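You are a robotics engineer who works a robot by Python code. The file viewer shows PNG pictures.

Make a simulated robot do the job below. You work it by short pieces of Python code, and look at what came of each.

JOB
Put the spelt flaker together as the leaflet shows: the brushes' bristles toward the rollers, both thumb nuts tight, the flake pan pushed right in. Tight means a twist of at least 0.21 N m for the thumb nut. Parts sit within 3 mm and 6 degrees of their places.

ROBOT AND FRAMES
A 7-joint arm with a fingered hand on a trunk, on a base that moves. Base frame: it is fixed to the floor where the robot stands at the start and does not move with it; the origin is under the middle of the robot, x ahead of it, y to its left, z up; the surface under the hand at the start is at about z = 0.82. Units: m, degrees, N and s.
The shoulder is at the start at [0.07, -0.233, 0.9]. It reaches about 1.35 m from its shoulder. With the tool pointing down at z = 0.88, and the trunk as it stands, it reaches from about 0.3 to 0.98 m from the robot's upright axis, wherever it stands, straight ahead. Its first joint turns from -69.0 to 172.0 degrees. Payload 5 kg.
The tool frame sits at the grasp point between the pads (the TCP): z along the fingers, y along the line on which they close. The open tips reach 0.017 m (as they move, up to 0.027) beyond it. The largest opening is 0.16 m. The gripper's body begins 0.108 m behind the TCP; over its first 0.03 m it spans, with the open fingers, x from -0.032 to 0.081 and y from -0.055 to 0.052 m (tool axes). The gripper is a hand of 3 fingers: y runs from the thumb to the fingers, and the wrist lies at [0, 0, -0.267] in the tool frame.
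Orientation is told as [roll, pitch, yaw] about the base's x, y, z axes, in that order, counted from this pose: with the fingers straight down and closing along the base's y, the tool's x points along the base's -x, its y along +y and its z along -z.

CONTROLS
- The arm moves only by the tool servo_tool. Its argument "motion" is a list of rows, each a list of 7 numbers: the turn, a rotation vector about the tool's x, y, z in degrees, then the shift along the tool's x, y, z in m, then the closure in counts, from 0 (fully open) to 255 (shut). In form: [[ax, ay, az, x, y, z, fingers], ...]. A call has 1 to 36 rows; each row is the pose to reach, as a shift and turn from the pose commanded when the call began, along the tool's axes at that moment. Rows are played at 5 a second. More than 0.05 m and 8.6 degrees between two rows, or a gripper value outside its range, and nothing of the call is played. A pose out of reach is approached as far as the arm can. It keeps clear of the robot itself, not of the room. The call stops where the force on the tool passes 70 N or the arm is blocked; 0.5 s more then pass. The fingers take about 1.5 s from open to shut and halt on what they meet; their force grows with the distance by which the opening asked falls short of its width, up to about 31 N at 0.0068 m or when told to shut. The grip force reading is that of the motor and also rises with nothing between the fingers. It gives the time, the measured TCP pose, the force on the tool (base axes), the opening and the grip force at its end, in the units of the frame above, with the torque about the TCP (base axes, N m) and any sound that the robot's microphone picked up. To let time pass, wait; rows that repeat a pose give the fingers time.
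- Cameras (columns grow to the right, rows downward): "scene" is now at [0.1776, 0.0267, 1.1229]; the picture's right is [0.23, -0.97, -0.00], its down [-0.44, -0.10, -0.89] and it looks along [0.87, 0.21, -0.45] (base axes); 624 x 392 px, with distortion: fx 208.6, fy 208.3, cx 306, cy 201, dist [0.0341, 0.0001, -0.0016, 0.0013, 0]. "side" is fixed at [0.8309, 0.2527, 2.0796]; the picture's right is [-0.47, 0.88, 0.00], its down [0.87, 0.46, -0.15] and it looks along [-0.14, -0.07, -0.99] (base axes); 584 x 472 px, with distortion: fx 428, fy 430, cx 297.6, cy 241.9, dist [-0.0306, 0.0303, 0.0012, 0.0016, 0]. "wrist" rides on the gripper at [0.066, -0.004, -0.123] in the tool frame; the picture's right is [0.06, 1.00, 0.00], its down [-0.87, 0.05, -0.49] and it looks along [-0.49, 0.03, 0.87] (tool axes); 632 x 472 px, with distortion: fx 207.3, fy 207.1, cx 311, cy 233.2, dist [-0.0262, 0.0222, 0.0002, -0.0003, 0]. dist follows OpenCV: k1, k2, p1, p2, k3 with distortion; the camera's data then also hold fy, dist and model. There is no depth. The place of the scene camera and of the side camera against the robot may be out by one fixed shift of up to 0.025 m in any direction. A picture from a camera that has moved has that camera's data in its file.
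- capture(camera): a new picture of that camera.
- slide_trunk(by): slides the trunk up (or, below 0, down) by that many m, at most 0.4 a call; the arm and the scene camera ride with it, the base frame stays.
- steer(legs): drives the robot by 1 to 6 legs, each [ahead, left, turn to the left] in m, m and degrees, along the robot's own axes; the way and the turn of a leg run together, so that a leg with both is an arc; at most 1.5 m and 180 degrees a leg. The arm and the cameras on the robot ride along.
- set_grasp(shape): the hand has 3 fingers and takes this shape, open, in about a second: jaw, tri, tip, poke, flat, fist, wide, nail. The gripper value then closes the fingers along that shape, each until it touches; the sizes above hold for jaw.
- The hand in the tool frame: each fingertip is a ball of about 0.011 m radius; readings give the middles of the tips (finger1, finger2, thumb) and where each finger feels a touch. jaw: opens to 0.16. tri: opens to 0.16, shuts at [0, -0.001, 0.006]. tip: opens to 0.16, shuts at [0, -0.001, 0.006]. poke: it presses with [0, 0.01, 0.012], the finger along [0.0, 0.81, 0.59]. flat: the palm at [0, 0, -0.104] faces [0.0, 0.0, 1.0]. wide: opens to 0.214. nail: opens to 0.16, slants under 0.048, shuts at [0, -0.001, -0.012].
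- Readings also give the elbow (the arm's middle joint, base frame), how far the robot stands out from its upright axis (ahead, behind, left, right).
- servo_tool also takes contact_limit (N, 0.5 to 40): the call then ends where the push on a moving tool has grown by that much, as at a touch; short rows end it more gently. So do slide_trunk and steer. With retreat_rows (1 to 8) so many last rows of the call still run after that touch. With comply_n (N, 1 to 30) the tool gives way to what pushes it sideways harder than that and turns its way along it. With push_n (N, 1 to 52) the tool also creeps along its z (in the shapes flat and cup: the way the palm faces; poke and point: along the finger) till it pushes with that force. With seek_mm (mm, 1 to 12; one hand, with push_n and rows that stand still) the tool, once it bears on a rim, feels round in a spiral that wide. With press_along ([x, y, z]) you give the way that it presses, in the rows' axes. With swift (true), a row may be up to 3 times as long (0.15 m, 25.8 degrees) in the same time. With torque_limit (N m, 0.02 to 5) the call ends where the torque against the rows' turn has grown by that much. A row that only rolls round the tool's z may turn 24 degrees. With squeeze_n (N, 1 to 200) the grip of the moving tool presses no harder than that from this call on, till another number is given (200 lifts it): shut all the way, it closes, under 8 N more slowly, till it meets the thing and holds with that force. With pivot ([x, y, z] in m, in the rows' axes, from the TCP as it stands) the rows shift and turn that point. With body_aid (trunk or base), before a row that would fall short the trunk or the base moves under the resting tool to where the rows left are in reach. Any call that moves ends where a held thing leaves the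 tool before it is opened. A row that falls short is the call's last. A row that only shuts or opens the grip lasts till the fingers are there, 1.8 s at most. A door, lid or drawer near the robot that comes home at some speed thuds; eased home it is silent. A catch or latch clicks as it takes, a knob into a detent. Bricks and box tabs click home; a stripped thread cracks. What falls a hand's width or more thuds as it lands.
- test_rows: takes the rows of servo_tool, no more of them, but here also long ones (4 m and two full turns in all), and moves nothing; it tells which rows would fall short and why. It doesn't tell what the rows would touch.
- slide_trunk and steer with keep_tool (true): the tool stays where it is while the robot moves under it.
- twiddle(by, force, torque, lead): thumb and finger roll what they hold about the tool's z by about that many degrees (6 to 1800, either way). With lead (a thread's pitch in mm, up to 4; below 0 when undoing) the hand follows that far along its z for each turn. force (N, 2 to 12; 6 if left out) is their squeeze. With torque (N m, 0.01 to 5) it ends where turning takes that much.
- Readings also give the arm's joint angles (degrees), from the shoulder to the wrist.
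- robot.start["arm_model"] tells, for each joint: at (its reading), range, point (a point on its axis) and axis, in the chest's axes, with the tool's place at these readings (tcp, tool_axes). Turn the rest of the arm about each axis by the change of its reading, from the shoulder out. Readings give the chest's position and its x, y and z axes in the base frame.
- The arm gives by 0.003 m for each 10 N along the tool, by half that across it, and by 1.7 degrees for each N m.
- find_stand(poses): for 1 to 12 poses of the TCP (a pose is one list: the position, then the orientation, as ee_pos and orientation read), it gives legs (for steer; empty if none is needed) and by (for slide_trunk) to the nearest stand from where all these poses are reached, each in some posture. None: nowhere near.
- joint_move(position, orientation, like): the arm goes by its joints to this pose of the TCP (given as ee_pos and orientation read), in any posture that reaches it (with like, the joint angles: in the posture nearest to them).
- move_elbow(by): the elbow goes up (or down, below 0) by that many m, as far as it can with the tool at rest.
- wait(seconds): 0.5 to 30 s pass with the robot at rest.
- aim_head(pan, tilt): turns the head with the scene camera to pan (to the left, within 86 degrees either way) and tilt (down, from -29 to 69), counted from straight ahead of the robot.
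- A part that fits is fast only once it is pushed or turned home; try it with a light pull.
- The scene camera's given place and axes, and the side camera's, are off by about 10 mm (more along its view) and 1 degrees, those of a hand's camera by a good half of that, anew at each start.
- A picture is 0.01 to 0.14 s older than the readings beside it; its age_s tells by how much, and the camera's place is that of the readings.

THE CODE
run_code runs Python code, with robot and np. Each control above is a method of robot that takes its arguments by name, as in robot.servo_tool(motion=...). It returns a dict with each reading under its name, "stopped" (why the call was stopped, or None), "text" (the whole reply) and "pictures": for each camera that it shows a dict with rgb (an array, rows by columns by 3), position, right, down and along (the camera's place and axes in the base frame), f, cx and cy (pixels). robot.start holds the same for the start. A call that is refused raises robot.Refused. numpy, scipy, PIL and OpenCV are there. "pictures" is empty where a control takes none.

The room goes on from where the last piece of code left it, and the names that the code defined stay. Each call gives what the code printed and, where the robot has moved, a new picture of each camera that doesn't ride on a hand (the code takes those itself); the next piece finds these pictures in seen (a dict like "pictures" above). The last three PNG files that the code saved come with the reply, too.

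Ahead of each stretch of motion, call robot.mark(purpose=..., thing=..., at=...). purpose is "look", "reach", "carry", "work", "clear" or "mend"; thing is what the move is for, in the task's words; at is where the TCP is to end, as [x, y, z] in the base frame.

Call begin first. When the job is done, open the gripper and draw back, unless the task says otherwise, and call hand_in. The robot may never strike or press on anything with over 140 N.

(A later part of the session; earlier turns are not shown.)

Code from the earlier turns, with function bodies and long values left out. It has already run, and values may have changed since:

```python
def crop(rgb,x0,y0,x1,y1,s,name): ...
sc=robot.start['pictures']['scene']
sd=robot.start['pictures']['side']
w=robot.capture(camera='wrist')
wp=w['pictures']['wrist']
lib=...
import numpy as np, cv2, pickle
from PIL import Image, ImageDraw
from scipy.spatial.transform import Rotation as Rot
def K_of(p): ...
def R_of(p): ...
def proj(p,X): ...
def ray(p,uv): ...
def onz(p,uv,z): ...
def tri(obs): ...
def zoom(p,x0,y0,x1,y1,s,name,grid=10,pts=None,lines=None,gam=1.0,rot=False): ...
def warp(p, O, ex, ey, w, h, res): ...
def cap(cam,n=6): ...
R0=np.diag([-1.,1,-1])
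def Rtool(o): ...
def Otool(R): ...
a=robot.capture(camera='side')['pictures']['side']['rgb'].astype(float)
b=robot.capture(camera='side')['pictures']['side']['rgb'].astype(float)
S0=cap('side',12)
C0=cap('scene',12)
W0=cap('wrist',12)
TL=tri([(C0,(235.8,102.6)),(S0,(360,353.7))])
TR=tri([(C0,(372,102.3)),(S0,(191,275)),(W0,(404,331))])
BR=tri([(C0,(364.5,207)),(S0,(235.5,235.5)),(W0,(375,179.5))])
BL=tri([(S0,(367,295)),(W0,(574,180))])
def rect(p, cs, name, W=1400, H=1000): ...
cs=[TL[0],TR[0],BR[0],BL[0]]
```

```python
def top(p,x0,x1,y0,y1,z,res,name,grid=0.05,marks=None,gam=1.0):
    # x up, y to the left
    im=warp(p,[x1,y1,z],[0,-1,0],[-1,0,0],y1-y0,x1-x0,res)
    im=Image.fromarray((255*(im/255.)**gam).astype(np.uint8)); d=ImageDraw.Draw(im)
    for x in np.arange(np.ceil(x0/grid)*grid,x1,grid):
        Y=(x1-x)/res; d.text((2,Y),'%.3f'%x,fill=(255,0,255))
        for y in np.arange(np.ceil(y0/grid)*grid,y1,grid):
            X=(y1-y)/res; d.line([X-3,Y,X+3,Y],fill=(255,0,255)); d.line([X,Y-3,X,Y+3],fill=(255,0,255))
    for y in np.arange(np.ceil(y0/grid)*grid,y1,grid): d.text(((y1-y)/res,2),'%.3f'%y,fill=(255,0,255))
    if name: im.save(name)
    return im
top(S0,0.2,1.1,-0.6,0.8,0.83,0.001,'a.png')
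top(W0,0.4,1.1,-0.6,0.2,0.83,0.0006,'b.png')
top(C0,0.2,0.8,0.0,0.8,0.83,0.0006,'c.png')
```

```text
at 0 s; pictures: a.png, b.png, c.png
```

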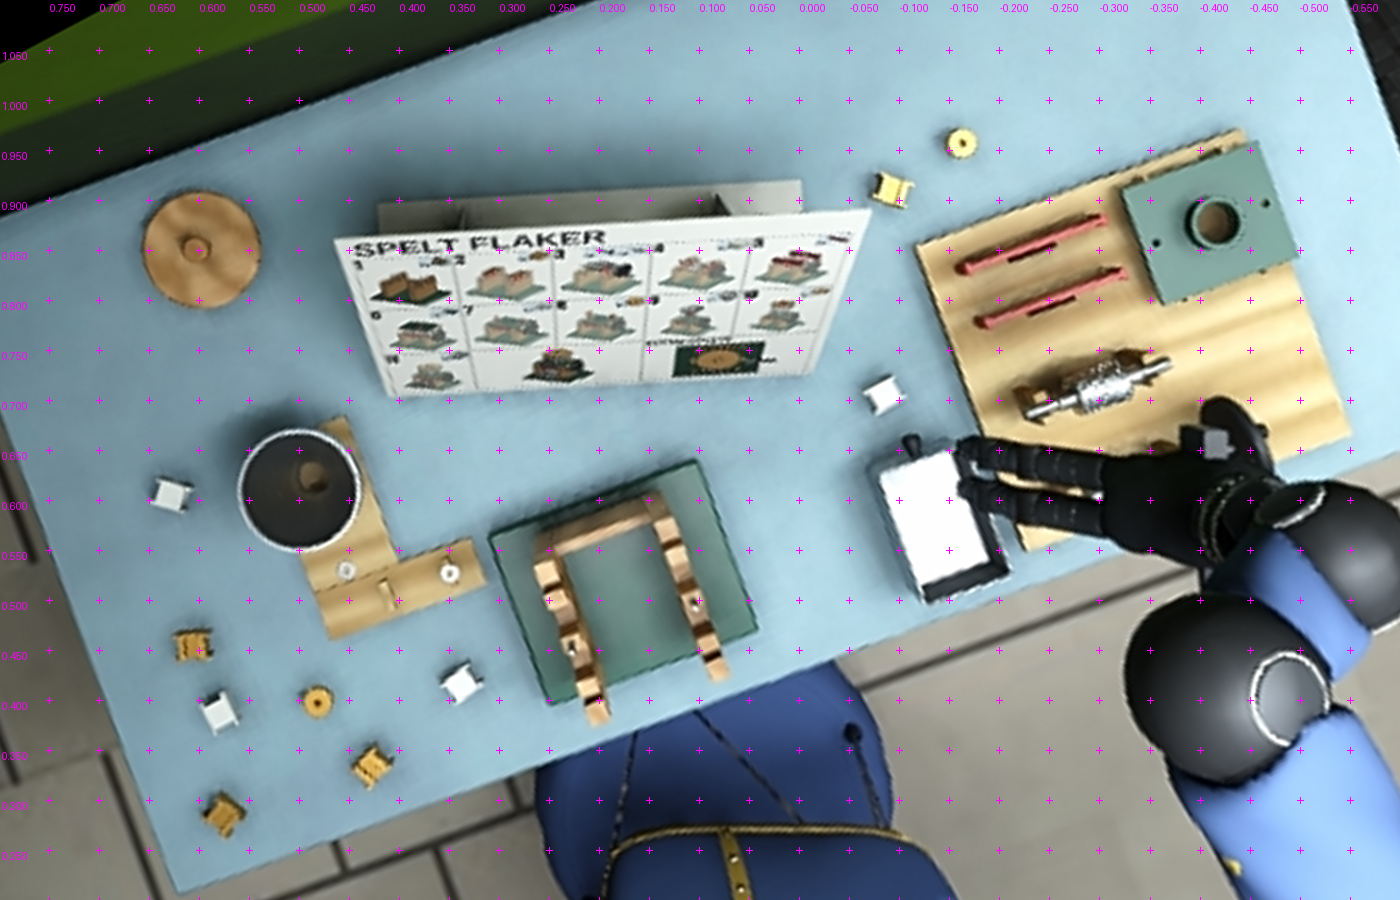

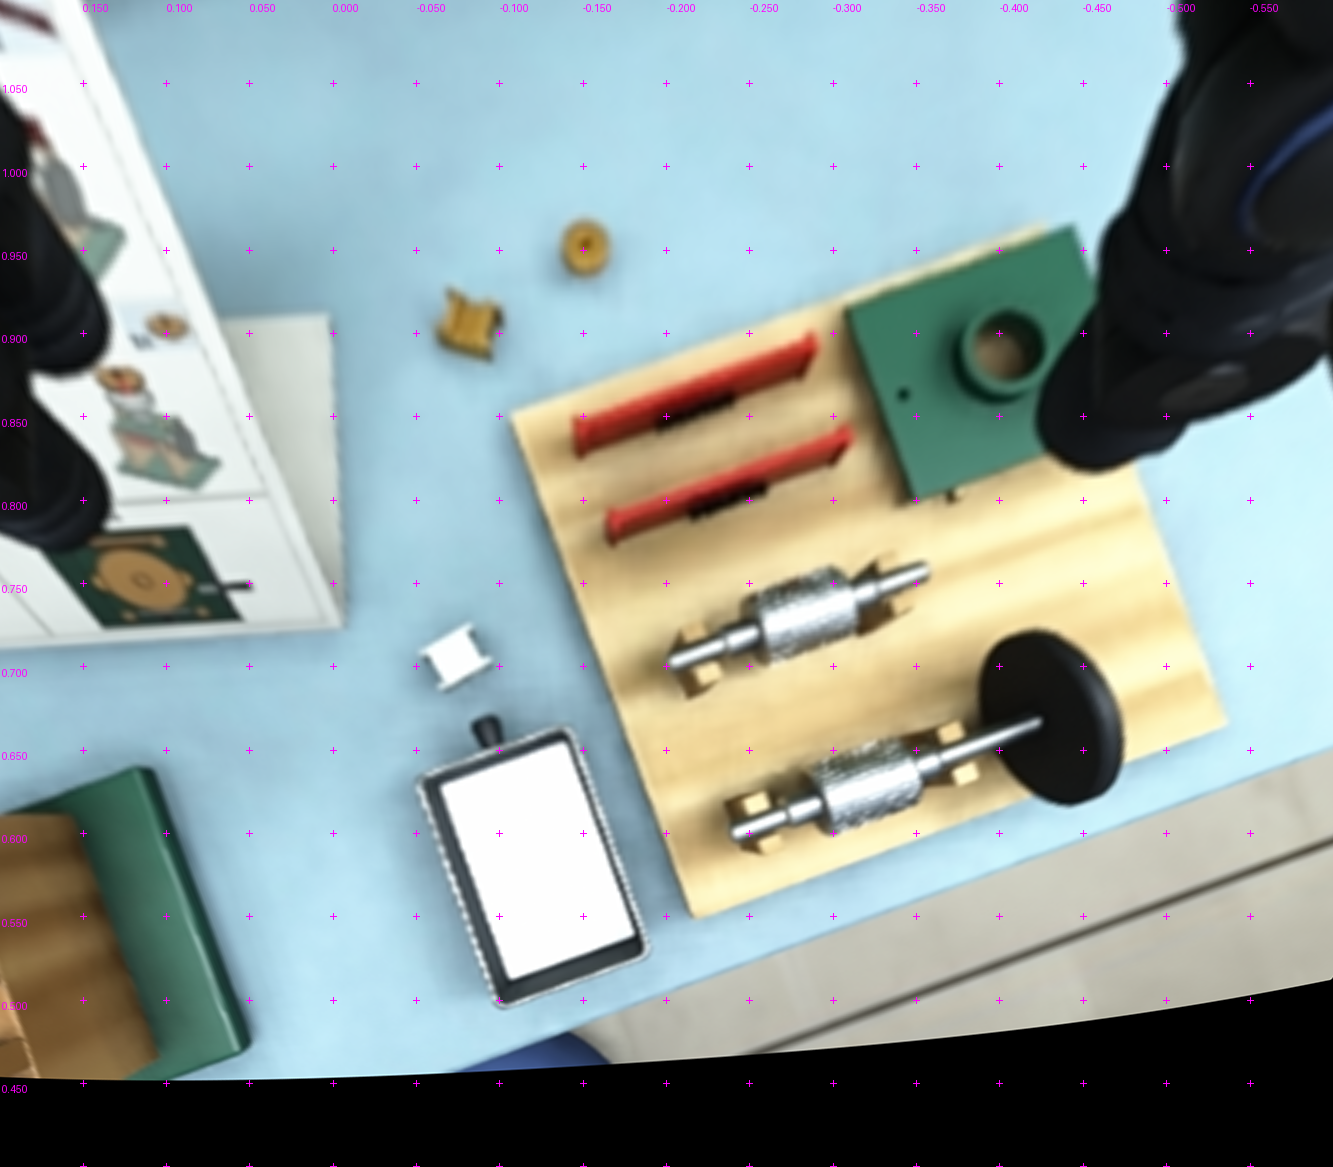

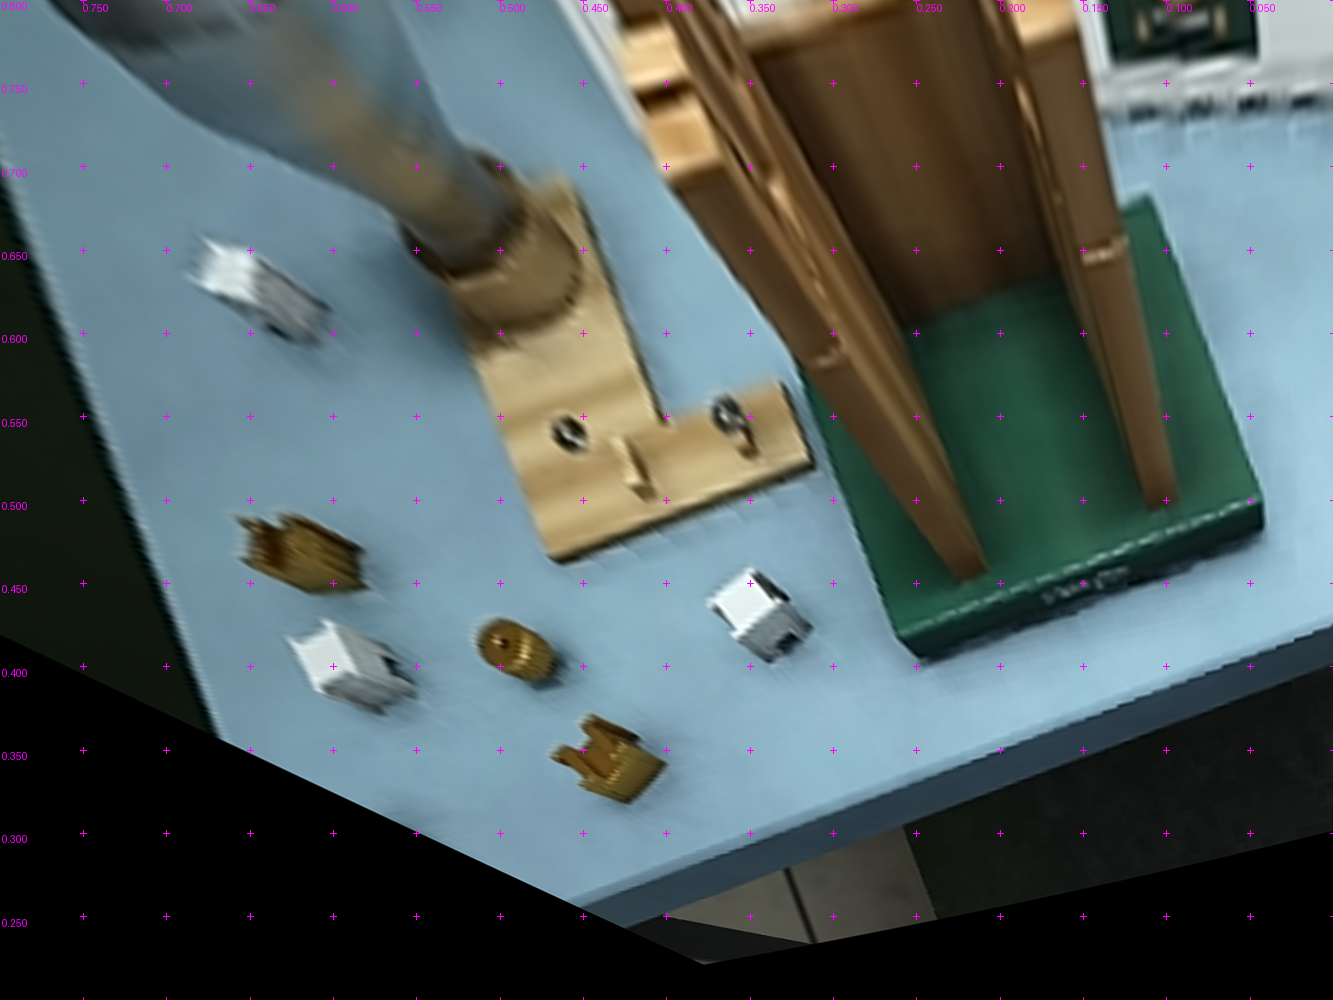

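```python
am=robot.start['arm_model']
AP=np.array(am['point']); AA=np.array(am['axis']); AA/=np.linalg.norm(AA,axis=1,keepdims=True); Q0=np.array(am['at']); QR=np.array(am['range'])
TCP0=np.array(am['tcp']); TA=np.array(am['tool_axes']).T
def fk(q,allp=False):
    R=np.eye(3); t=np.zeros(3); pts=[];axs=[]
    for i in range(7):
        p=R@AP[i]+t; a=R@AA[i]; pts.append(p); axs.append(a)
        Ri=Rot.from_rotvec(a*np.radians(q[i]-Q0[i])).as_matrix()
        R=Ri@R; t=Ri@(t-p)+p
    if allp: return R@TCP0+t,R@TA,np.array(pts),np.array(axs)
    return R@TCP0+t,R@TA
print(fk(np.zeros(7),True))
poses={'B1':[0.91,-0.085,0.84],'B2':[0.335,0.43,0.84],'B3':[0.455,0.605,0.84],'B4':[0.285,0.575,0.84],'K4':[0.605,0.628,0.84],'N1':[0.955,-0.155,0.84],'lid':[0.85,0.595,0.85],'plate':[0.89,-0.40,0.86],'frame':[0.52,0.178,0.98],'frameH':[0.52,0.178,1.15],'hop':[0.62,0.485,0.92]}
for k,v in poses.items():
    for yaw in (20,110,-70):
        r=robot.find_stand(poses=[v+[0,0,yaw]]); print(k,yaw,r['text'][:200].replace('\n',' | '))
r=robot.find_stand(poses=[v+[0,0,20] for v in poses.values()]); print(r)
```

```text
(array([ 0.0716, -0.2343, -1.3453]), array([[-0.0001,  1.    ,  0.0033],
       [ 1.    ,  0.0002, -0.0024],
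       [-0.0024,  0.0033, -1.    ]]), array([[ 0.0671, -0.1431,  0.0011],
       [ 0.0671, -0.2311,  0.0013],
       [ 0.0677, -0.2315, -0.1671],
       [ 0.1067, -0.2324, -0.5601],
       [ 0.0704, -0.2334, -0.9844],
       [ 0.0707, -0.2337, -1.0786],
       [ 0.0709, -0.2338, -1.1336]]), array([[ 0.    , -1.    ,  0.0024],
       [-1.    , -0.    , -0.0033],
       [ 0.0033, -0.0024, -1.    ],
       [ 0.    , -1.    ,  0.0024],
       [-1.    , -0.0001, -0.0033],
       [ 0.0001, -1.    ,  0.0024],
       [ 0.0033, -0.0024, -1.    ]]))
B1 20 legs: [] | by: 0.1
B1 110 legs: [] | by: 0.1
B1 -70 legs: [] | by: 0.1
B2 20 legs: [[0.0, 0.075, 0.0]] | by: 0.0
B2 110 legs: [[-0.075, 0.0, 0.0]] | by: 0.0
B2 -70 legs: [[0.0, 0.0, 15.0]] | by: 0.0
B3 20 legs: [[0.0, 0.075, 0.0], [0.0, 0.0, 15.0]] | by: 0.0
B3 110 legs: [[0.0, 0.075, 0.0], [0.0, 0.0, 15.0]] | by: 0.0
B3 -70 legs: [[-0.075, 0.075, 0.0], [0.0, 0.0, 15.0]] | by: 0.0
B4 20 legs: [[0.0, 0.075, 0.0], [0.0, 0.0, 15.0]] | by: 0.0
B4 110 legs: [[0.0, 0.075, 0.0], [0.0, 0.0, 15.0]] | by: 0.0
B4 -70 legs: [[0.0, 0.225, 0.0]] | by: 0.0
K4 20 legs: [[0.0, 0.225, 0.0]] | by: 0.0
K4 110 legs: [[0.0, 0.225, 0.0]] | by: 0.0
K4 -70 legs: [[0.0, 0.225, 0.0]] | by: 0.0
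N1 20 legs: [[0.075, 0.0, 0.0]] | by: 0.0
N1 110 legs: [[0.075, 0.0, 0.0]] | by: 0.0
N1 -70 legs: [[0.075, 0.0, 0.0]] | by: 0.0
lid 20 legs: [[0.15, 0.225, 0.0], [0.0, 0.0, 15.0]] | by: 0.0
lid 110 legs: [[0.15, 0.225, 0.0], [0.0, 0.0, 15.0]] | by: 0.0
lid -70 legs: [[0.15, 0.225, 0.0], [0.0, 0.0, 15.0]] | by: 0.0
plate 20 legs: [] | by: 0.0
plate 110 legs: [] | by: 0.0
plate -70 legs: [] | by: 0.0
frame 20 legs: [] | by: 0.0
frame 110 legs: [] | by: 0.0
frame -70 legs: [] | by: 0.0
frameH 20 legs: [] | by: 0.0
frameH 110 legs: [] | by: 0.0
frameH -70 legs: [] | by: 0.0
hop 20 legs: [[0.0, 0.075, 0.0]] | by: 0.1
hop 110 legs: [[0.0, 0.075, 0.0]] | by: 0.1
hop -70 legs: [[0.0, 0.075, 0.0]] | by: 0.1
{'stopped': None, 'text': 'legs: [[0.075, 0.225, 0.0], [0.0, 0.0, 15.0]]\nby: 0.1', 'legs': [[0.075, 0.225, 0.0], [0.0, 0.0, 15.0]], 'by': 0.1, 'pictures': {}}
at 0 s; pictures: scene, side
```

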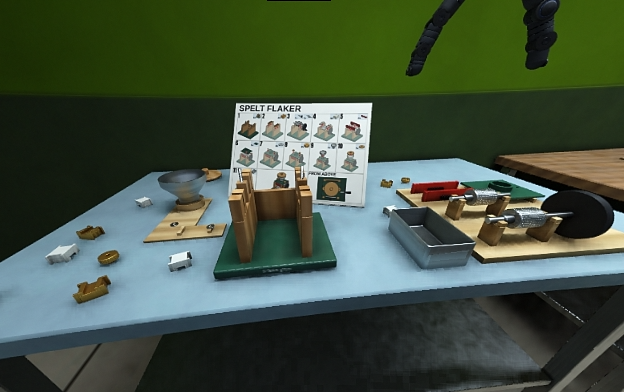

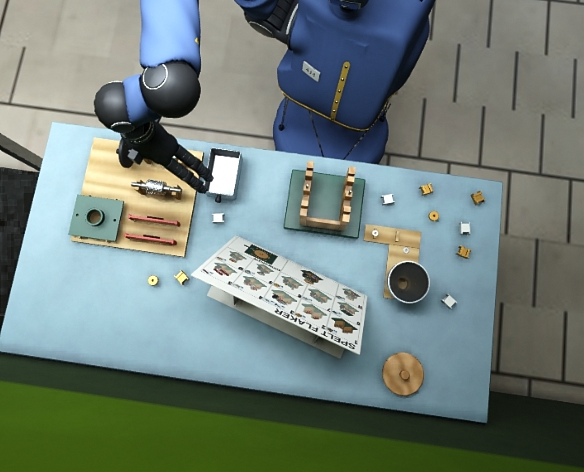

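```python
from scipy.optimize import least_squares, minimize
def skew(a): return np.array([[0,-a[2],a[1]],[a[2],0,-a[0]],[-a[1],a[0],0]])
def fkf(q):
    R=np.eye(3); t=np.zeros(3); pts=np.zeros((7,3));axs=np.zeros((7,3))
    for i in range(7):
        p=R@AP[i]+t; a=R@AA[i]; pts[i]=p; axs[i]=a
        th=np.radians(q[i]-Q0[i]); Kx=skew(a); Ri=np.eye(3)+np.sin(th)*Kx+(1-np.cos(th))*Kx@Kx
        R=Ri@R; t=Ri@(t-p)+p
    return R@TCP0+t,R@TA,pts,axs
QM=QR.mean(1); QH=(QR[:,1]-QR[:,0])/2
def ik(P,R,q,n=120):
    q=np.array(q,float)
    for it in range(n):
        p,Rc,pts,axs=fkf(q)
        e=np.r_[P-p,0.3*Rot.from_matrix(R@Rc.T).as_rotvec()]
        J=np.r_[np.cross(axs,p-pts).T,0.3*axs.T]
        Jp=J.T@np.linalg.inv(J@J.T+1e-5*np.eye(6))
        s=(q-QM)/QH; g=-s**7*0.5
        dq=Jp@e+(np.eye(7)-Jp@J)@g*(1 if it<n-8 else 0)
        m=np.abs(dq).max(); dq*=min(1,0.25/(m+1e-9))
        q=np.clip(q+np.degrees(dq),QR[:,0],QR[:,1])
    return q,np.linalg.norm(e)
TH=np.radians(20); U=np.array([np.cos(TH),np.sin(TH),0]); V=np.array([-np.sin(TH),np.cos(TH),0]); Z=np.array([0,0,1.])
jobs={'B1':([0.91,-0.085,0.84],80),'B2':([0.335,0.43,0.84],-35),'B3':([0.455,0.605,0.84],90),'B4':([0.285,0.575,0.84],60),'K4':([0.605,0.628,0.84],75),'N1':([0.955,-0.155,0.84],20),'lid':([0.85,0.595,0.85],20),'plate':([0.89,-0.40,0.86],20),'frame':([0.52,0.178,0.96],20),'frame110':([0.52,0.178,1.0],110),'frame-70':([0.52,0.178,1.0],-70),'frameH':([0.52,0.178,1.15],20),'hop':([0.62,0.485,0.92],20),'roll':([0.63,-0.32,0.88],-70)}
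for (su,sv,sy,h) in [(0.04,0.2,20,0.1),(0.04,0.2,20,0.2),(0.04,0.2,20,0.3),(0.06,0.2,20,0.15),(0.06,0.2,10,0.15)]:
    B=su*U+sv*V+Z*(0.9015+h); Rb=Rot.from_euler('z',sy,degrees=True).as_matrix()
    print((su,sv,sy,h),B)
    for k,(P,yaw) in jobs.items():
        q,e=ik(Rb.T@(np.array(P)-B),Rb.T@Rtool([0,0,yaw]),Q0,60)
        print('  %8s'%k,np.round(q).astype(int),'err %.3f margin %.0f'%(e,np.min(QH-np.abs(q-QM))),'elbow',np.round(fkf(q)[2][3],2))
```

```text
(0.04, 0.2, 20, 0.1) [-0.0308  0.2016  1.0015]
        B1 [ 131   52 -135   82  -83   25  -38] err 0.000 margin 1 elbow [ 0.36 -0.66  0.22]
        B2 [125  13 -94 134 -68  26 172] err 0.041 margin 0 elbow [ 0.53 -0.32  0.32]
        B3 [ 127    1 -108  105  -63   32   36] err 0.000 margin 21 elbow [ 0.52 -0.2   0.33]
        B4 [130  -3 -98 119 -60  29  87] err 0.000 margin 20 elbow [ 0.5  -0.16  0.36]
        K4 [ 124    0 -115   87  -66   35   32] err 0.000 margin 18 elbow [ 0.54 -0.2   0.3 ]
        N1 [ 128   52 -137   70  -84   27   10] err 0.002 margin 0 elbow [ 0.37 -0.65  0.21]
       lid [ 117   -5 -130   51  -73   47   54] err 0.000 margin 11 elbow [ 0.57 -0.15  0.23]
     plate [ 142   63 -147   63  -84   24  -12] err 0.076 margin 0 elbow [ 0.26 -0.72  0.2 ]
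     frame [ 148   45 -116  132  -76   40   83] err 0.000 margin 8 elbow [ 0.31 -0.6   0.35]
  frame110 [ 152   44 -117  130  -77   45   -9] err 0.000 margin 7 elbow [ 0.28 -0.59  0.37]
  frame-70 [ 151   44 -116  130  -78   44  171] err 0.000 margin 1 elbow [ 0.29 -0.59  0.37]
    frameH [ 166   35 -126  116  -83   59   65] err 0.000 margin 1 elbow [ 0.2  -0.53  0.46]
       hop [ 133   14 -117  100  -67   38   85] err 0.000 margin 17 elbow [ 0.49 -0.33  0.37]
      roll [130  91 -74 112 -84  18 102] err 0.485 margin 0 elbow [ 0.08 -0.79  0.03]
(0.04, 0.2, 20, 0.2) [-0.0308  0.2016  1.1015]
        B1 [ 120   56 -128   84  -80   18  -36] err 0.000 margin 4 elbow [ 0.37 -0.68  0.15]
        B2 [ 116    9 -100  135  -67   14  172] err 0.048 margin 0 elbow [ 0.57 -0.29  0.25]
        B3 [ 118   -1 -110  106  -63   22   37] err 0.000 margin 21 elbow [ 0.57 -0.19  0.26]
        B4 [ 121   -6 -102  120  -60   19   88] err 0.000 margin 17 elbow [ 0.55 -0.13  0.28]
        K4 [ 115    0 -115   89  -66   26   33] err 0.000 margin 18 elbow [ 0.58 -0.2   0.23]
        N1 [ 118   56 -129   73  -81   19   13] err 0.000 margin 3 elbow [ 0.38 -0.68  0.14]
       lid [ 110   -2 -125   54  -72   37   56] err 0.000 margin 12 elbow [ 0.6  -0.18  0.17]
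     plate [ 131   70 -138   66  -84   16   -9] err 0.031 margin 0 elbow [ 0.25 -0.75  0.12]
     frame [ 138   46 -116  137  -73   29   88] err 0.000 margin 7 elbow [ 0.36 -0.61  0.3 ]
  frame110 [ 142   46 -116  136  -74   34   -3] err 0.000 margin 8 elbow [ 0.34 -0.61  0.32]
  frame-70 [ 141   46 -114  136  -75   34  172] err 0.023 margin 0 elbow [ 0.34 -0.61  0.31]
    frameH [ 157   42 -119  126  -79   49   76] err 0.000 margin 5 elbow [ 0.26 -0.58  0.4 ]
       hop [ 124   14 -116  103  -66   29   88] err 0.000 margin 18 elbow [ 0.53 -0.34  0.3 ]
      roll [ 11 125 -29 117 -61  24 111] err 0.000 margin 22 elbow [ 0.04 -0.7   0.31]
(0.04, 0.2, 20, 0.3) [-0.0308  0.2016  1.2015]
        B1 [ 109   58 -121   84  -76   11  -36] err 0.000 margin 8 elbow [ 0.38 -0.69  0.09]
        B2 [ 106    7 -106  134  -69    3  172] err 0.042 margin 0 elbow [ 0.61 -0.26  0.15]
        B3 [ 109   -2 -112  105  -64   13   36] err 0.000 margin 20 elbow [ 0.6  -0.18  0.17]
        B4 [ 110   -9 -107  119  -63    9   87] err 0.000 margin 14 elbow [ 0.58 -0.11  0.18]
        K4 [ 106    0 -115   88  -66   18   32] err 0.000 margin 18 elbow [ 0.61 -0.2   0.15]
        N1 [ 107   58 -121   72  -77   14   14] err 0.000 margin 7 elbow [ 0.38 -0.69  0.08]
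       lid [ 102   -1 -121   53  -71   28   56] err 0.000 margin 13 elbow [ 0.62 -0.18  0.1 ]
     plate [ 113   73 -122   67  -83   10   -8] err 0.000 margin 1 elbow [ 0.25 -0.76  0.06]
     frame [ 126   46 -117  139  -71   16   90] err 0.000 margin 5 elbow [ 0.41 -0.61  0.23]
  frame110 [ 131   46 -117  139  -72   21    0] err 0.000 margin 5 elbow [ 0.39 -0.61  0.26]
  frame-70 [ 130   47 -115  139  -73   21  172] err 0.039 margin 0 elbow [ 0.39 -0.62  0.26]
    frameH [ 147   45 -116  133  -75   39   84] err 0.000 margin 9 elbow [ 0.31 -0.6   0.35]
       hop [ 115   15 -115  104  -66   19   88] err 0.000 margin 18 elbow [ 0.57 -0.34  0.22]
      roll [  6 119 -32 117 -56  15 112] err 0.000 margin 27 elbow [ 0.07 -0.73  0.26]
(0.06, 0.2, 20, 0.15) [-0.012   0.2085  1.0515]
        B1 [ 127   57 -132   87  -82   20  -36] err 0.000 margin 2 elbow [ 0.35 -0.68  0.19]
        B2 [121  10 -96 137 -67  20 172] err 0.062 margin 0 elbow [ 0.55 -0.29  0.29]
        B3 [ 123    0 -108  108  -62   26   39] err 0.000 margin 22 elbow [ 0.54 -0.2   0.3 ]
        B4 [126  -6 -99 121 -59  24  90] err 0.000 margin 17 elbow [ 0.52 -0.14  0.32]
        K4 [ 120    1 -114   91  -65   30   36] err 0.000 margin 19 elbow [ 0.56 -0.2   0.27]
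        N1 [ 125   56 -133   75  -83   21   13] err 0.000 margin 1 elbow [ 0.35 -0.68  0.18]
       lid [ 115   -1 -125   59  -72   39   59] err 0.000 margin 12 elbow [ 0.59 -0.19  0.22]
     plate [ 141   69 -147   68  -84   18   -9] err 0.051 margin 0 elbow [ 0.23 -0.75  0.16]
     frame [ 143   46 -115  138  -74   36   88] err 0.000 margin 6 elbow [ 0.32 -0.61  0.32]
  frame110 [ 147   46 -115  135  -75   40   -4] err 0.000 margin 9 elbow [ 0.3  -0.61  0.34]
  frame-70 [ 146   46 -113  135  -77   40  172] err 0.021 margin 0 elbow [ 0.31 -0.61  0.34]
    frameH [ 162   40 -120  124  -81   55   73] err 0.000 margin 3 elbow [ 0.22 -0.57  0.43]
       hop [ 129   15 -115  105  -66   33   89] err 0.000 margin 18 elbow [ 0.51 -0.34  0.34]
      roll [ 19 124 -28 117 -70  26 108] err 0.000 margin 14 elbow [ 0.   -0.71  0.29]
(0.06, 0.2, 10, 0.15) [-0.012   0.2085  1.0515]
        B1 [ 121   42 -128   81  -78   25  -36] err 0.000 margin 6 elbow [ 0.45 -0.59  0.21]
        B2 [120   2 -93 132 -67  21 172] err 0.031 margin 0 elbow [ 0.55 -0.21  0.28]
        B3 [ 123   -9 -105  102  -62   28   34] err 0.000 margin 14 elbow [ 0.53 -0.1   0.3 ]
        B4 [127 -13 -96 117 -59  25  85] err 0.000 margin 10 elbow [ 0.5  -0.06  0.32]
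        K4 [ 120  -10 -112   84  -65   32   31] err 0.000 margin 13 elbow [ 0.55 -0.1   0.27]
        N1 [ 119   42 -130   70  -79   27   13] err 0.000 margin 5 elbow [ 0.46 -0.58  0.19]
       lid [ 114  -17 -129   46  -71   48   53] err 0.000 margin 6 elbow [ 0.56 -0.04  0.19]
     plate [ 126   55 -137   64  -84   25   -8] err 0.006 margin 0 elbow [ 0.36 -0.68  0.18]
     frame [ 139   36 -111  133  -70   35   85] err 0.000 margin 11 elbow [ 0.39 -0.53  0.35]
  frame110 [ 143   36 -111  131  -71   39   -7] err 0.000 margin 13 elbow [ 0.36 -0.53  0.37]
  frame-70 [ 141   37 -109  130  -73   39  172] err 0.005 margin 0 elbow [ 0.37 -0.54  0.36]
    frameH [ 157   32 -115  119  -76   54   71] err 0.000 margin 8 elbow [ 0.28 -0.5   0.45]
       hop [ 128    4 -112   99  -65   35   85] err 0.000 margin 19 elbow [ 0.52 -0.24  0.34]
      roll [ 153   80 -134  112  -84   15  106] err 0.163 margin 0 elbow [ 0.15 -0.78  0.1 ]
at 0 s; pictures: none, as the robot has not moved
```

```python
jobs={'B1':([0.91,-0.085,0.84],80),'B2':([0.335,0.43,0.84],45),'B3':([0.455,0.605,0.84],90),'B4':([0.285,0.575,0.84],60),'K1':([0.705,-0.08,0.84],30),'N1':([0.955,-0.155,0.84],20),'lid':([0.85,0.595,0.85],20),'plate':([0.89,-0.40,0.86],20),'plateH':([0.89,-0.40,1.0],20),'frame':([0.52,0.178,0.96],20),'frame110':([0.52,0.178,1.0],110),'frameH':([0.52,0.178,1.15],20),'roll':([0.63,-0.32,0.88],110),'rollH':([0.63,-0.32,1.05],110),'pan':([0.585,-0.115,0.85],20),'pan2':([0.36,0.12,0.88],200)}
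for (su,sv,sy,h) in [(0.04,0.2,0,0.3),(0.04,0.15,5,0.3),(0.04,0.15,5,0.4),(0.04,0.2,0,0.4),(0.04,0.15,10,0.5),(0.0,0.15,5,0.3)]:
    B=su*U+sv*V+Z*(0.9015+h); Rb=Rot.from_euler('z',sy,degrees=True).as_matrix()
    print((su,sv,sy,h),B)
    for k,(P,yaw) in jobs.items():
        q,e=ik(Rb.T@(np.array(P)-B),Rb.T@Rtool([0,0,yaw]),[115,40,-115,100,-70,20,30],60)
        print('  %8s'%k,np.round(q).astype(int),'err %.3f margin %.0f'%(e,np.min(QH-np.abs(q-QM))),'elbow',np.round(fkf(q)[2][3],2))
```

```text
margin 4 elbow [ 0.3  -0.73  0.11]
     rollH [ 143   60 -137  106  -84   23  -73] err 0.004 margin 0 elbow [ 0.27 -0.71  0.23]
       pan [ 113   54 -120  123  -74    5   47] err 0.000 margin 10 elbow [ 0.4  -0.67  0.12]
      pan2 [ 116   25 -112  144  -64    3  -79] err 0.069 margin 0 elbow [ 0.54 -0.44  0.22]
(0.04, 0.15, 5, 0.3) [-0.0137  0.1546  1.2015]
        B1 [ 105   35 -120   78  -72   16  -32] err 0.000 margin 12 elbow [ 0.54 -0.52  0.11]
        B2 [ 111  -12 -105  123  -63    7   93] err 0.000 margin 11 elbow [ 0.58 -0.08  0.19]
        B3 [ 107  -21 -106   91  -67   16   28] err 0.000 margin 2 elbow [0.56 0.01 0.14]
        B4 [ 109  -23 -101  106  -67   11   77] err 0.032 margin 0 elbow [0.54 0.02 0.16]
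        K1 [ 110   48 -119  113  -72    7   38] err 0.000 margin 12 elbow [ 0.45 -0.62  0.12]
        N1 [ 104   35 -120   67  -73   19   18] err 0.000 margin 11 elbow [ 0.54 -0.52  0.1 ]
       lid [ 102  -23 -142   33  -59   53   60] err 0.141 margin 0 elbow [0.57 0.01 0.08]
     plate [ 107   52 -122   68  -77   17    0] err 0.000 margin 7 elbow [ 0.43 -0.65  0.1 ]
    plateH [ 121   48 -132   67  -82   26   -2] err 0.000 margin 2 elbow [ 0.42 -0.63  0.19]
     frame [ 122   24 -111  131  -65   18   90] err 0.000 margin 13 elbow [ 0.52 -0.43  0.27]
  frame110 [ 126   24 -110  130  -65   22    0] err 0.000 margin 14 elbow [ 0.5  -0.43  0.3 ]
    frameH [ 140   26 -108  125  -67   39   85] err 0.000 margin 17 elbow [ 0.41 -0.44  0.39]
      roll [ 121   73 -124  115  -83    7  -65] err 0.000 margin 1 elbow [ 0.24 -0.76  0.09]
     rollH [ 151   65 -143  114  -84   22  -66] err 0.018 margin 0 elbow [ 0.22 -0.73  0.22]
       pan [ 114   57 -120  129  -74    4   54] err 0.000 margin 10 elbow [ 0.38 -0.68  0.12]
      pan2 [ 117   22 -111  144  -63    3  -69] err 0.088 margin 0 elbow [ 0.55 -0.41  0.23]
(0.04, 0.15, 5, 0.4) [-0.0137  0.1546  1.3015]
        B1 [  95   35 -115   75  -70   10  -34] err 0.000 margin 14 elbow [ 0.55 -0.52  0.03]
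        B2 [  99  -13 -110  119  -66   -3   90] err 0.000 margin 10 elbow [ 0.6  -0.07  0.07]
        B3 [  96  -22 -108   87  -70    6   24] err 0.000 margin 1 elbow [0.57 0.01 0.04]
        B4 [  94  -23 -105  102  -73    0   73] err 0.042 margin 0 elbow [0.57 0.02 0.03]
        K1 [  98   48 -115  109  -70   -1   35] err 0.000 margin 14 elbow [ 0.47 -0.63  0.04]
        N1 [  94   35 -115   64  -71   13   16] err 0.000 margin 13 elbow [ 0.55 -0.52  0.02]
       lid [  94  -23 -145   29  -56   50   61] err 0.163 margin 0 elbow [0.58 0.01 0.  ]
     plate [  97   52 -115   66  -73   12   -1] err 0.000 margin 11 elbow [ 0.44 -0.65  0.03]
    plateH [ 112   51 -125   68  -78   19    0] err 0.000 margin 6 elbow [ 0.43 -0.65  0.12]
     frame [ 112   23 -114  130  -65    6   90] err 0.000 margin 14 elbow [ 0.56 -0.41  0.19]
  frame110 [ 116   23 -113  131  -65   11    0] err 0.000 margin 13 elbow [ 0.55 -0.42  0.23]
    frameH [ 131   25 -109  129  -65   28   89] err 0.000 margin 15 elbow [ 0.47 -0.44  0.34]
      roll [ 103   74 -115  113  -78   -1  -66] err 0.000 margin 6 elbow [ 0.25 -0.76  0.03]
     rollH [ 135   71 -132  116  -84   13  -65] err 0.011 margin 0 elbow [ 0.23 -0.75  0.13]
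       pan [  99   57 -116  126  -72   -6   51] err 0.000 margin 12 elbow [ 0.4  -0.68  0.04]
      pan2 [ 104   19 -118  144  -66  -12  -72] err 0.045 margin 0 elbow [ 0.6  -0.38  0.12]
(0.04, 0.2, 0, 0.4) [-0.0308  0.2016  1.3015]
        B1 [  95   29 -115   67  -70   13  -41] err 0.000 margin 14 elbow [ 0.58 -0.47  0.03]
        B2 [  99  -12 -111  121  -66   -4   86] err 0.000 margin 11 elbow [ 0.6  -0.08  0.07]
        B3 [  96  -22 -108   89  -70    6   21] err 0.000 margin 1 elbow [0.57 0.01 0.04]
        B4 [  94  -23 -105  106  -72   -1   71] err 0.035 margin 0 elbow [0.57 0.02 0.03]
        K1 [  98   44 -115  104  -70    1   28] err 0.000 margin 14 elbow [ 0.49 -0.6   0.05]
        N1 [  93   27 -116   53  -72   17    8] err 0.000 margin 12 elbow [ 0.58 -0.46  0.01]
       lid [  89  -23 -132   20  -73   38   40] err 0.244 margin 0 elbow [ 0.57  0.01 -0.03]
     plate [  95   43 -116   53  -73   17   -8] err 0.000 margin 11 elbow [ 0.5  -0.59  0.02]
    plateH [ 108   42 -126   55  -78   24   -8] err 0.000 margin 6 elbow [ 0.49 -0.58  0.12]
     frame [ 112   23 -114  128  -66    7   82] err 0.000 margin 16 elbow [ 0.56 -0.42  0.19]
  frame110 [ 116   23 -113  129  -65   11   -7] err 0.000 margin 15 elbow [ 0.55 -0.42  0.22]
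    frameH [ 131   25 -110  127  -66   28   82] err 0.000 margin 17 elbow [ 0.47 -0.43  0.33]
      roll [ 103   68 -116  106  -76    1  -73] err 0.000 margin 8 elbow [ 0.31 -0.74  0.04]
     rollH [ 129   65 -129  108  -83   14  -71] err 0.000 margin 1 elbow [ 0.29 -0.73  0.15]
       pan [  99   54 -116  120  -72   -4   44] err 0.000 margin 12 elbow [ 0.42 -0.67  0.05]
      pan2 [ 104   23 -118  144  -66  -11  -82] err 0.028 margin 0 elbow [ 0.59 -0.42  0.11]
(0.04, 0.15, 10, 0.5) [-0.0137  0.1546  1.4015]
        B1 [  85   41 -109   74  -68    3  -36] err 0.000 margin 16 elbow [ 0.51 -0.57 -0.04]
        B2 [  87   -9 -116  115  -68  -13   87] err 0.000 margin 14 elbow [ 0.62 -0.11 -0.04]
        B3 [  85  -17 -111   84  -70   -2   21] err 0.000 margin 6 elbow [ 0.59 -0.03 -0.05]
        B4 [  83  -22 -111   99  -72   -9   71] err 0.000 margin 1 elbow [ 0.57  0.01 -0.07]
        K1 [  85   54 -109  107  -68   -9   31] err 0.000 margin 16 elbow [ 0.42 -0.67 -0.04]
        N1 [  85   41 -109   63  -68    7   14] err 0.000 margin 16 elbow [ 0.51 -0.57 -0.05]
       lid [  85  -23 -147   23  -53   47   61] err 0.084 margin 0 elbow [ 0.57  0.01 -0.08]
     plate [  85   58 -107   64  -69    7   -2] err 0.000 margin 15 elbow [ 0.39 -0.69 -0.04]
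    plateH [ 102   60 -118   70  -76   12    0] err 0.000 margin 8 elbow [ 0.38 -0.7   0.05]
     frame [ 101   27 -116  129  -67   -5   89] err 0.000 margin 15 elbow [ 0.57 -0.46  0.09]
  frame110 [ 106   27 -116  131  -67   -1    0] err 0.000 margin 13 elbow [ 0.57 -0.46  0.13]
    frameH [ 122   29 -113  133  -66   16   92] err 0.000 margin 11 elbow [ 0.51 -0.47  0.26]
      roll [  80   80 -100  111  -72   -8  -70] err 0.000 margin 12 elbow [ 0.2  -0.78 -0.03]
     rollH [ 115   82 -117  117  -84    2  -66] err 0.019 margin 0 elbow [ 0.18 -0.78  0.04]
       pan [  83   63 -109  122  -70  -16   47] err 0.000 margin 14 elbow [ 0.35 -0.72 -0.04]
      pan2 [  90   24 -123  144  -69  -25  -75] err 0.000 margin 0 elbow [ 0.59 -0.43 -0.02]
(0.0, 0.15, 5, 0.3) [-0.0513  0.141   1.2015]
        B1 [ 104   30 -120   70  -72   19  -35] err 0.000 margin 12 elbow [ 0.56 -0.49  0.1 ]
        B2 [ 110  -11 -106  119  -63    9   88] err 0.000 margin 12 elbow [ 0.58 -0.09  0.18]
        B3 [ 107  -22 -107   85  -68   17   23] err 0.000 margin 1 elbow [0.56 0.01 0.14]
        B4 [ 108  -23 -102  102  -67   12   73] err 0.021 margin 0 elbow [0.55 0.02 0.15]
        K1 [ 109   45 -119  107  -72    9   35] err 0.000 margin 12 elbow [ 0.47 -0.6   0.12]
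        N1 [ 102   29 -121   58  -74   22   14] err 0.000 margin 10 elbow [ 0.56 -0.48  0.09]
       lid [ 100  -23 -147   25  -34   69   79] err 0.139 margin 0 elbow [0.57 0.01 0.06]
     plate [ 106   47 -123   61  -77   20   -2] err 0.000 margin 7 elbow [ 0.47 -0.62  0.09]
    plateH [ 118   43 -133   59  -82   29   -4] err 0.000 margin 2 elbow [ 0.46 -0.59  0.18]
     frame [ 122   23 -113  125  -65   19   86] err 0.000 margin 19 elbow [ 0.53 -0.41  0.27]
  frame110 [ 126   23 -112  125  -65   23   -4] err 0.000 margin 19 elbow [ 0.51 -0.42  0.3 ]
    frameH [ 139   24 -111  120  -67   39   81] err 0.000 margin 17 elbow [ 0.42 -0.42  0.39]
      roll [ 120   69 -124  111  -81    8  -65] err 0.000 margin 3 elbow [ 0.28 -0.74  0.1 ]
     rollH [ 145   62 -139  110  -84   23  -67] err 0.007 margin 0 elbow [ 0.25 -0.71  0.22]
       pan [ 113   54 -120  124  -74    5   53] err 0.000 margin 10 elbow [ 0.4  -0.66  0.13]
      pan2 [ 116   23 -112  144  -64    4  -75] err 0.032 margin 0 elbow [ 0.55 -0.41  0.22]
at 0 s; pictures: none, as the robot has not moved
```

```python
su,sv,sy,h=0.04,0.2,15,0.38
B=su*U+sv*V+Z*(0.9015+h); Rb=Rot.from_euler('z',sy,degrees=True).as_matrix()
for k,(P,yaw) in jobs.items():
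    q,e=ik(Rb.T@(np.array(P)-B),Rb.T@Rtool([0,0,yaw]),[115,40,-115,100,-70,20,30],60)
    print('  %8s'%k,np.round(q).astype(int),'err %.3f margin %.0f'%(e,np.min(QH-np.abs(q-QM))))
LOG=[]   # wrist views with the tool's pose
ST={'last':robot.start}
def rec(r):
    ST['last']=r; return r
def brief(r):
    print('t %.1f'%r['time_s'],'pos',r['ee_pos'],'ori',r['orientation'],'F',r['ft_force'],'M',r['moment'],'open',r['opening'],'grip',r['grip_force'],'stop:',r['stopped'])
def wcap(name,n=8):
    p=cap('wrist',n); p['ee']=np.array(ST['last']['ee_pos']); p['ori']=np.array(ST['last']['orientation']); p['name']=name; p['tips']=ST['last']['fingertips']
    LOG.append(p); VW[name]=p; return p
VW={}
W0['ee']=np.array(robot.start['ee_pos']); W0['ori']=np.array(robot.start['orientation']); W0['name']='w0'; W0['tips']=robot.start['fingertips']; LOG.append(W0); VW['w0']=W0
d=Rot.from_euler('z',-sy/2,degrees=True).apply([B[0],B[1],0])
robot.mark(purpose='reach',thing='stand before the flaker frame',at=[0.663,0.237,1.154])
r=rec(robot.steer(legs=[[float(d[0]),float(d[1]),sy]])); print(r['text'])
p=wcap('w1'); zoom(p,0,0,632,472,2,'a.png',grid=50)
```

```text
B1 [  98   51 -115   79  -72    9  -37] err 0.000 margin 12
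        B2 [ 102    0 -113  129  -64   -4   95] err 0.000 margin 15
        B3 [ 100   -7 -112   99  -65    7   31] err 0.000 margin 16
        B4 [ 101  -14 -109  114  -66    1   81] err 0.000 margin 9
        K1 [ 100   66 -115  112  -74   -1   30] err 0.000 margin 10
        N1 [  97   51 -115   67  -73   12   13] err 0.000 margin 11
       lid [  94  -10 -119   42  -72   25   50] err 0.000 margin 12
     plate [  99   66 -116   64  -76   11   -7] err 0.000 margin 8
    plateH [ 118   64 -128   65  -84   16   -8] err 0.000 margin 0
     frame [ 116   40 -117  136  -69    7   88] err 0.000 margin 8
  frame110 [ 120   40 -116  137  -69   12   -2] err 0.000 margin 7
    frameH [ 137   41 -114  134  -71   30   86] err 0.000 margin 10
      roll [ 70  91 -76 112 -84  -2 -74] err 0.003 margin 0
     rollH [113  89 -93 112 -84   8 -73] err 0.204 margin 0
       pan [ 100   77 -113  128  -78   -6   45] err 0.000 margin 6
      pan2 [ 106   39 -120  144  -70  -12  -74] err 0.124 margin 0
time_s: 2.0
ee_pos: [0.6626, 0.2347, 1.1548]
orientation: [0.1, 0.1, 14.9]
ft_force: [0.2, -0.1, 0.2]
moment: [-0.02, -0.03, -0.01]
opening: 0.16
grip_force: 0.0
shape: jaw
fingertips: [[0.0155, 0.0904, 0.0065], [-0.0151, 0.09, 0.0063], [0.0006, -0.0923, 0.0052]]
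joint angles: [163.7, 8.6, -144.8, 83.0, -83.8, 73.6, 39.2]
elbow: [0.2923, -0.0193, 1.4272]
trunk travel left (down, up): [-0.29, 0.65]
robot x, y, heading: [-0.0269, 0.2025, 14.8]
stands out: [0.738, 0.28, 0.28, 0.39]
chest position: [-0.0271, 0.1987, 0.8998]
chest axes: [[0.9662, 0.2577, -0.0033], [-0.2577, 0.9662, 0.002], [0.0037, -0.0011, 1.0]]
head pan, tilt: [13.3, 26.7]
a.png origin 0 0 scale 2 (u=x0+X/s-.5)
at 2 s; pictures: scene, side, a.png
```

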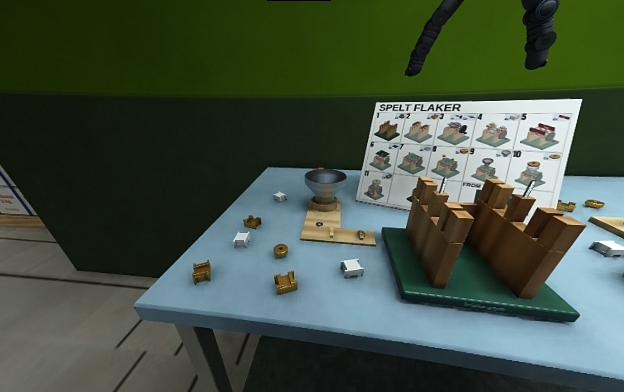

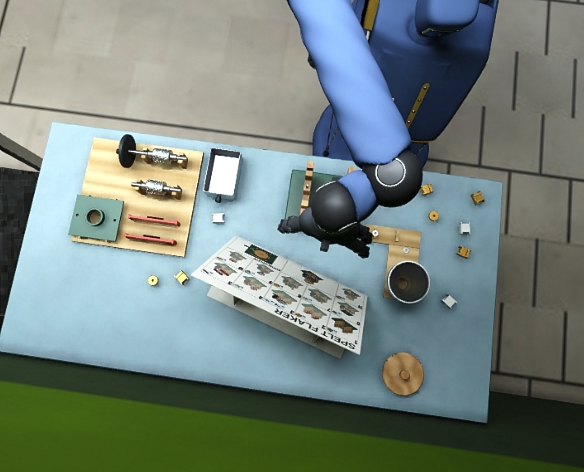

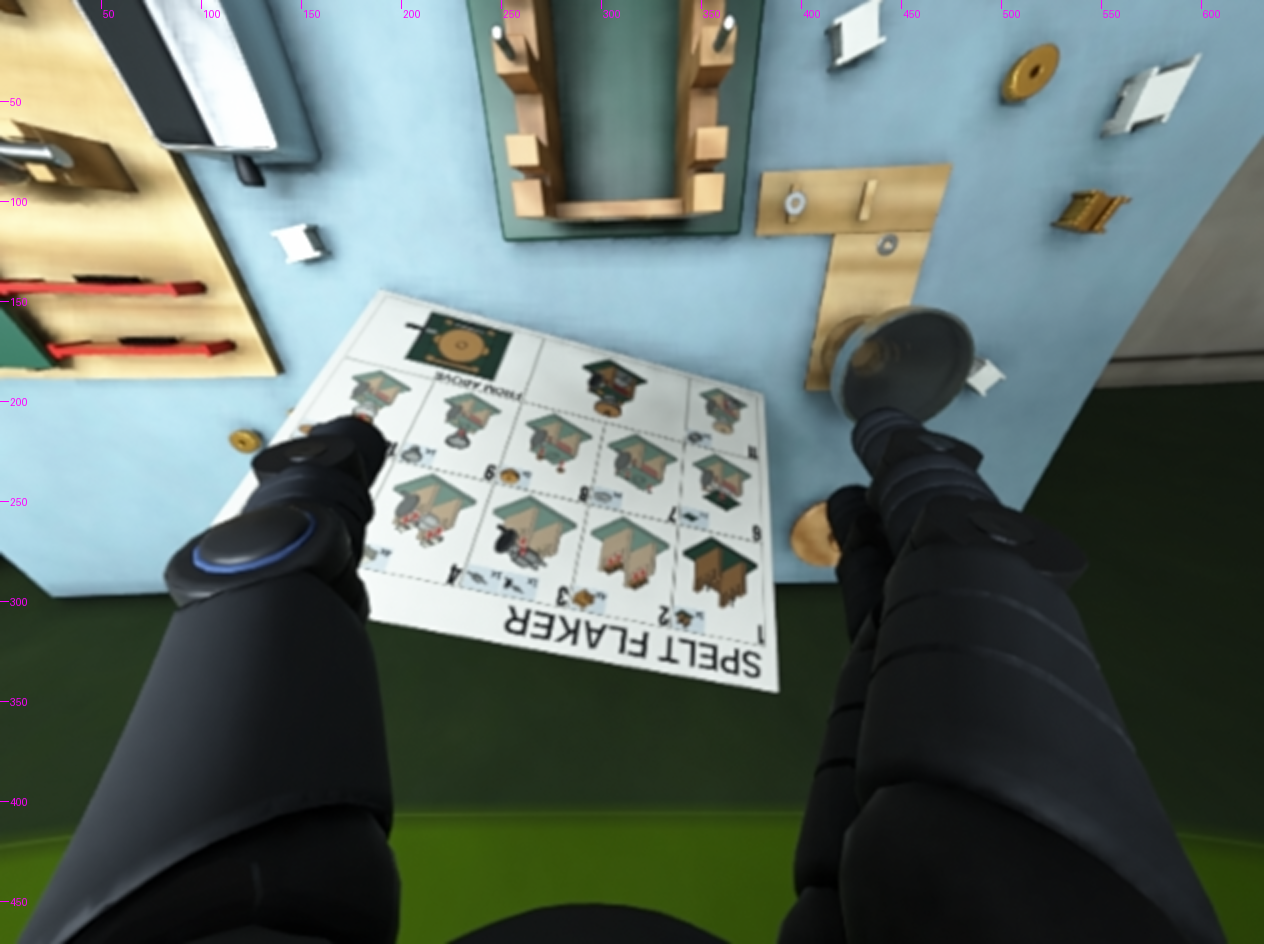

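```python
C1=cap('scene',12); S1=cap('side',12)
rect(VW['w1'],cs,'a.png')
zoom(C1,375,165,600,330,6,'b.png')
zoom(C1,180,160,380,305,7,'c.png')
```

```text
0.4228943972136647 0.30637434674540026
b.png origin 375 165 scale 6 (u=x0+X/s-.5)
c.png origin 180 160 scale 7 (u=x0+X/s-.5)
at 2 s; pictures: a.png, b.png, c.png
```

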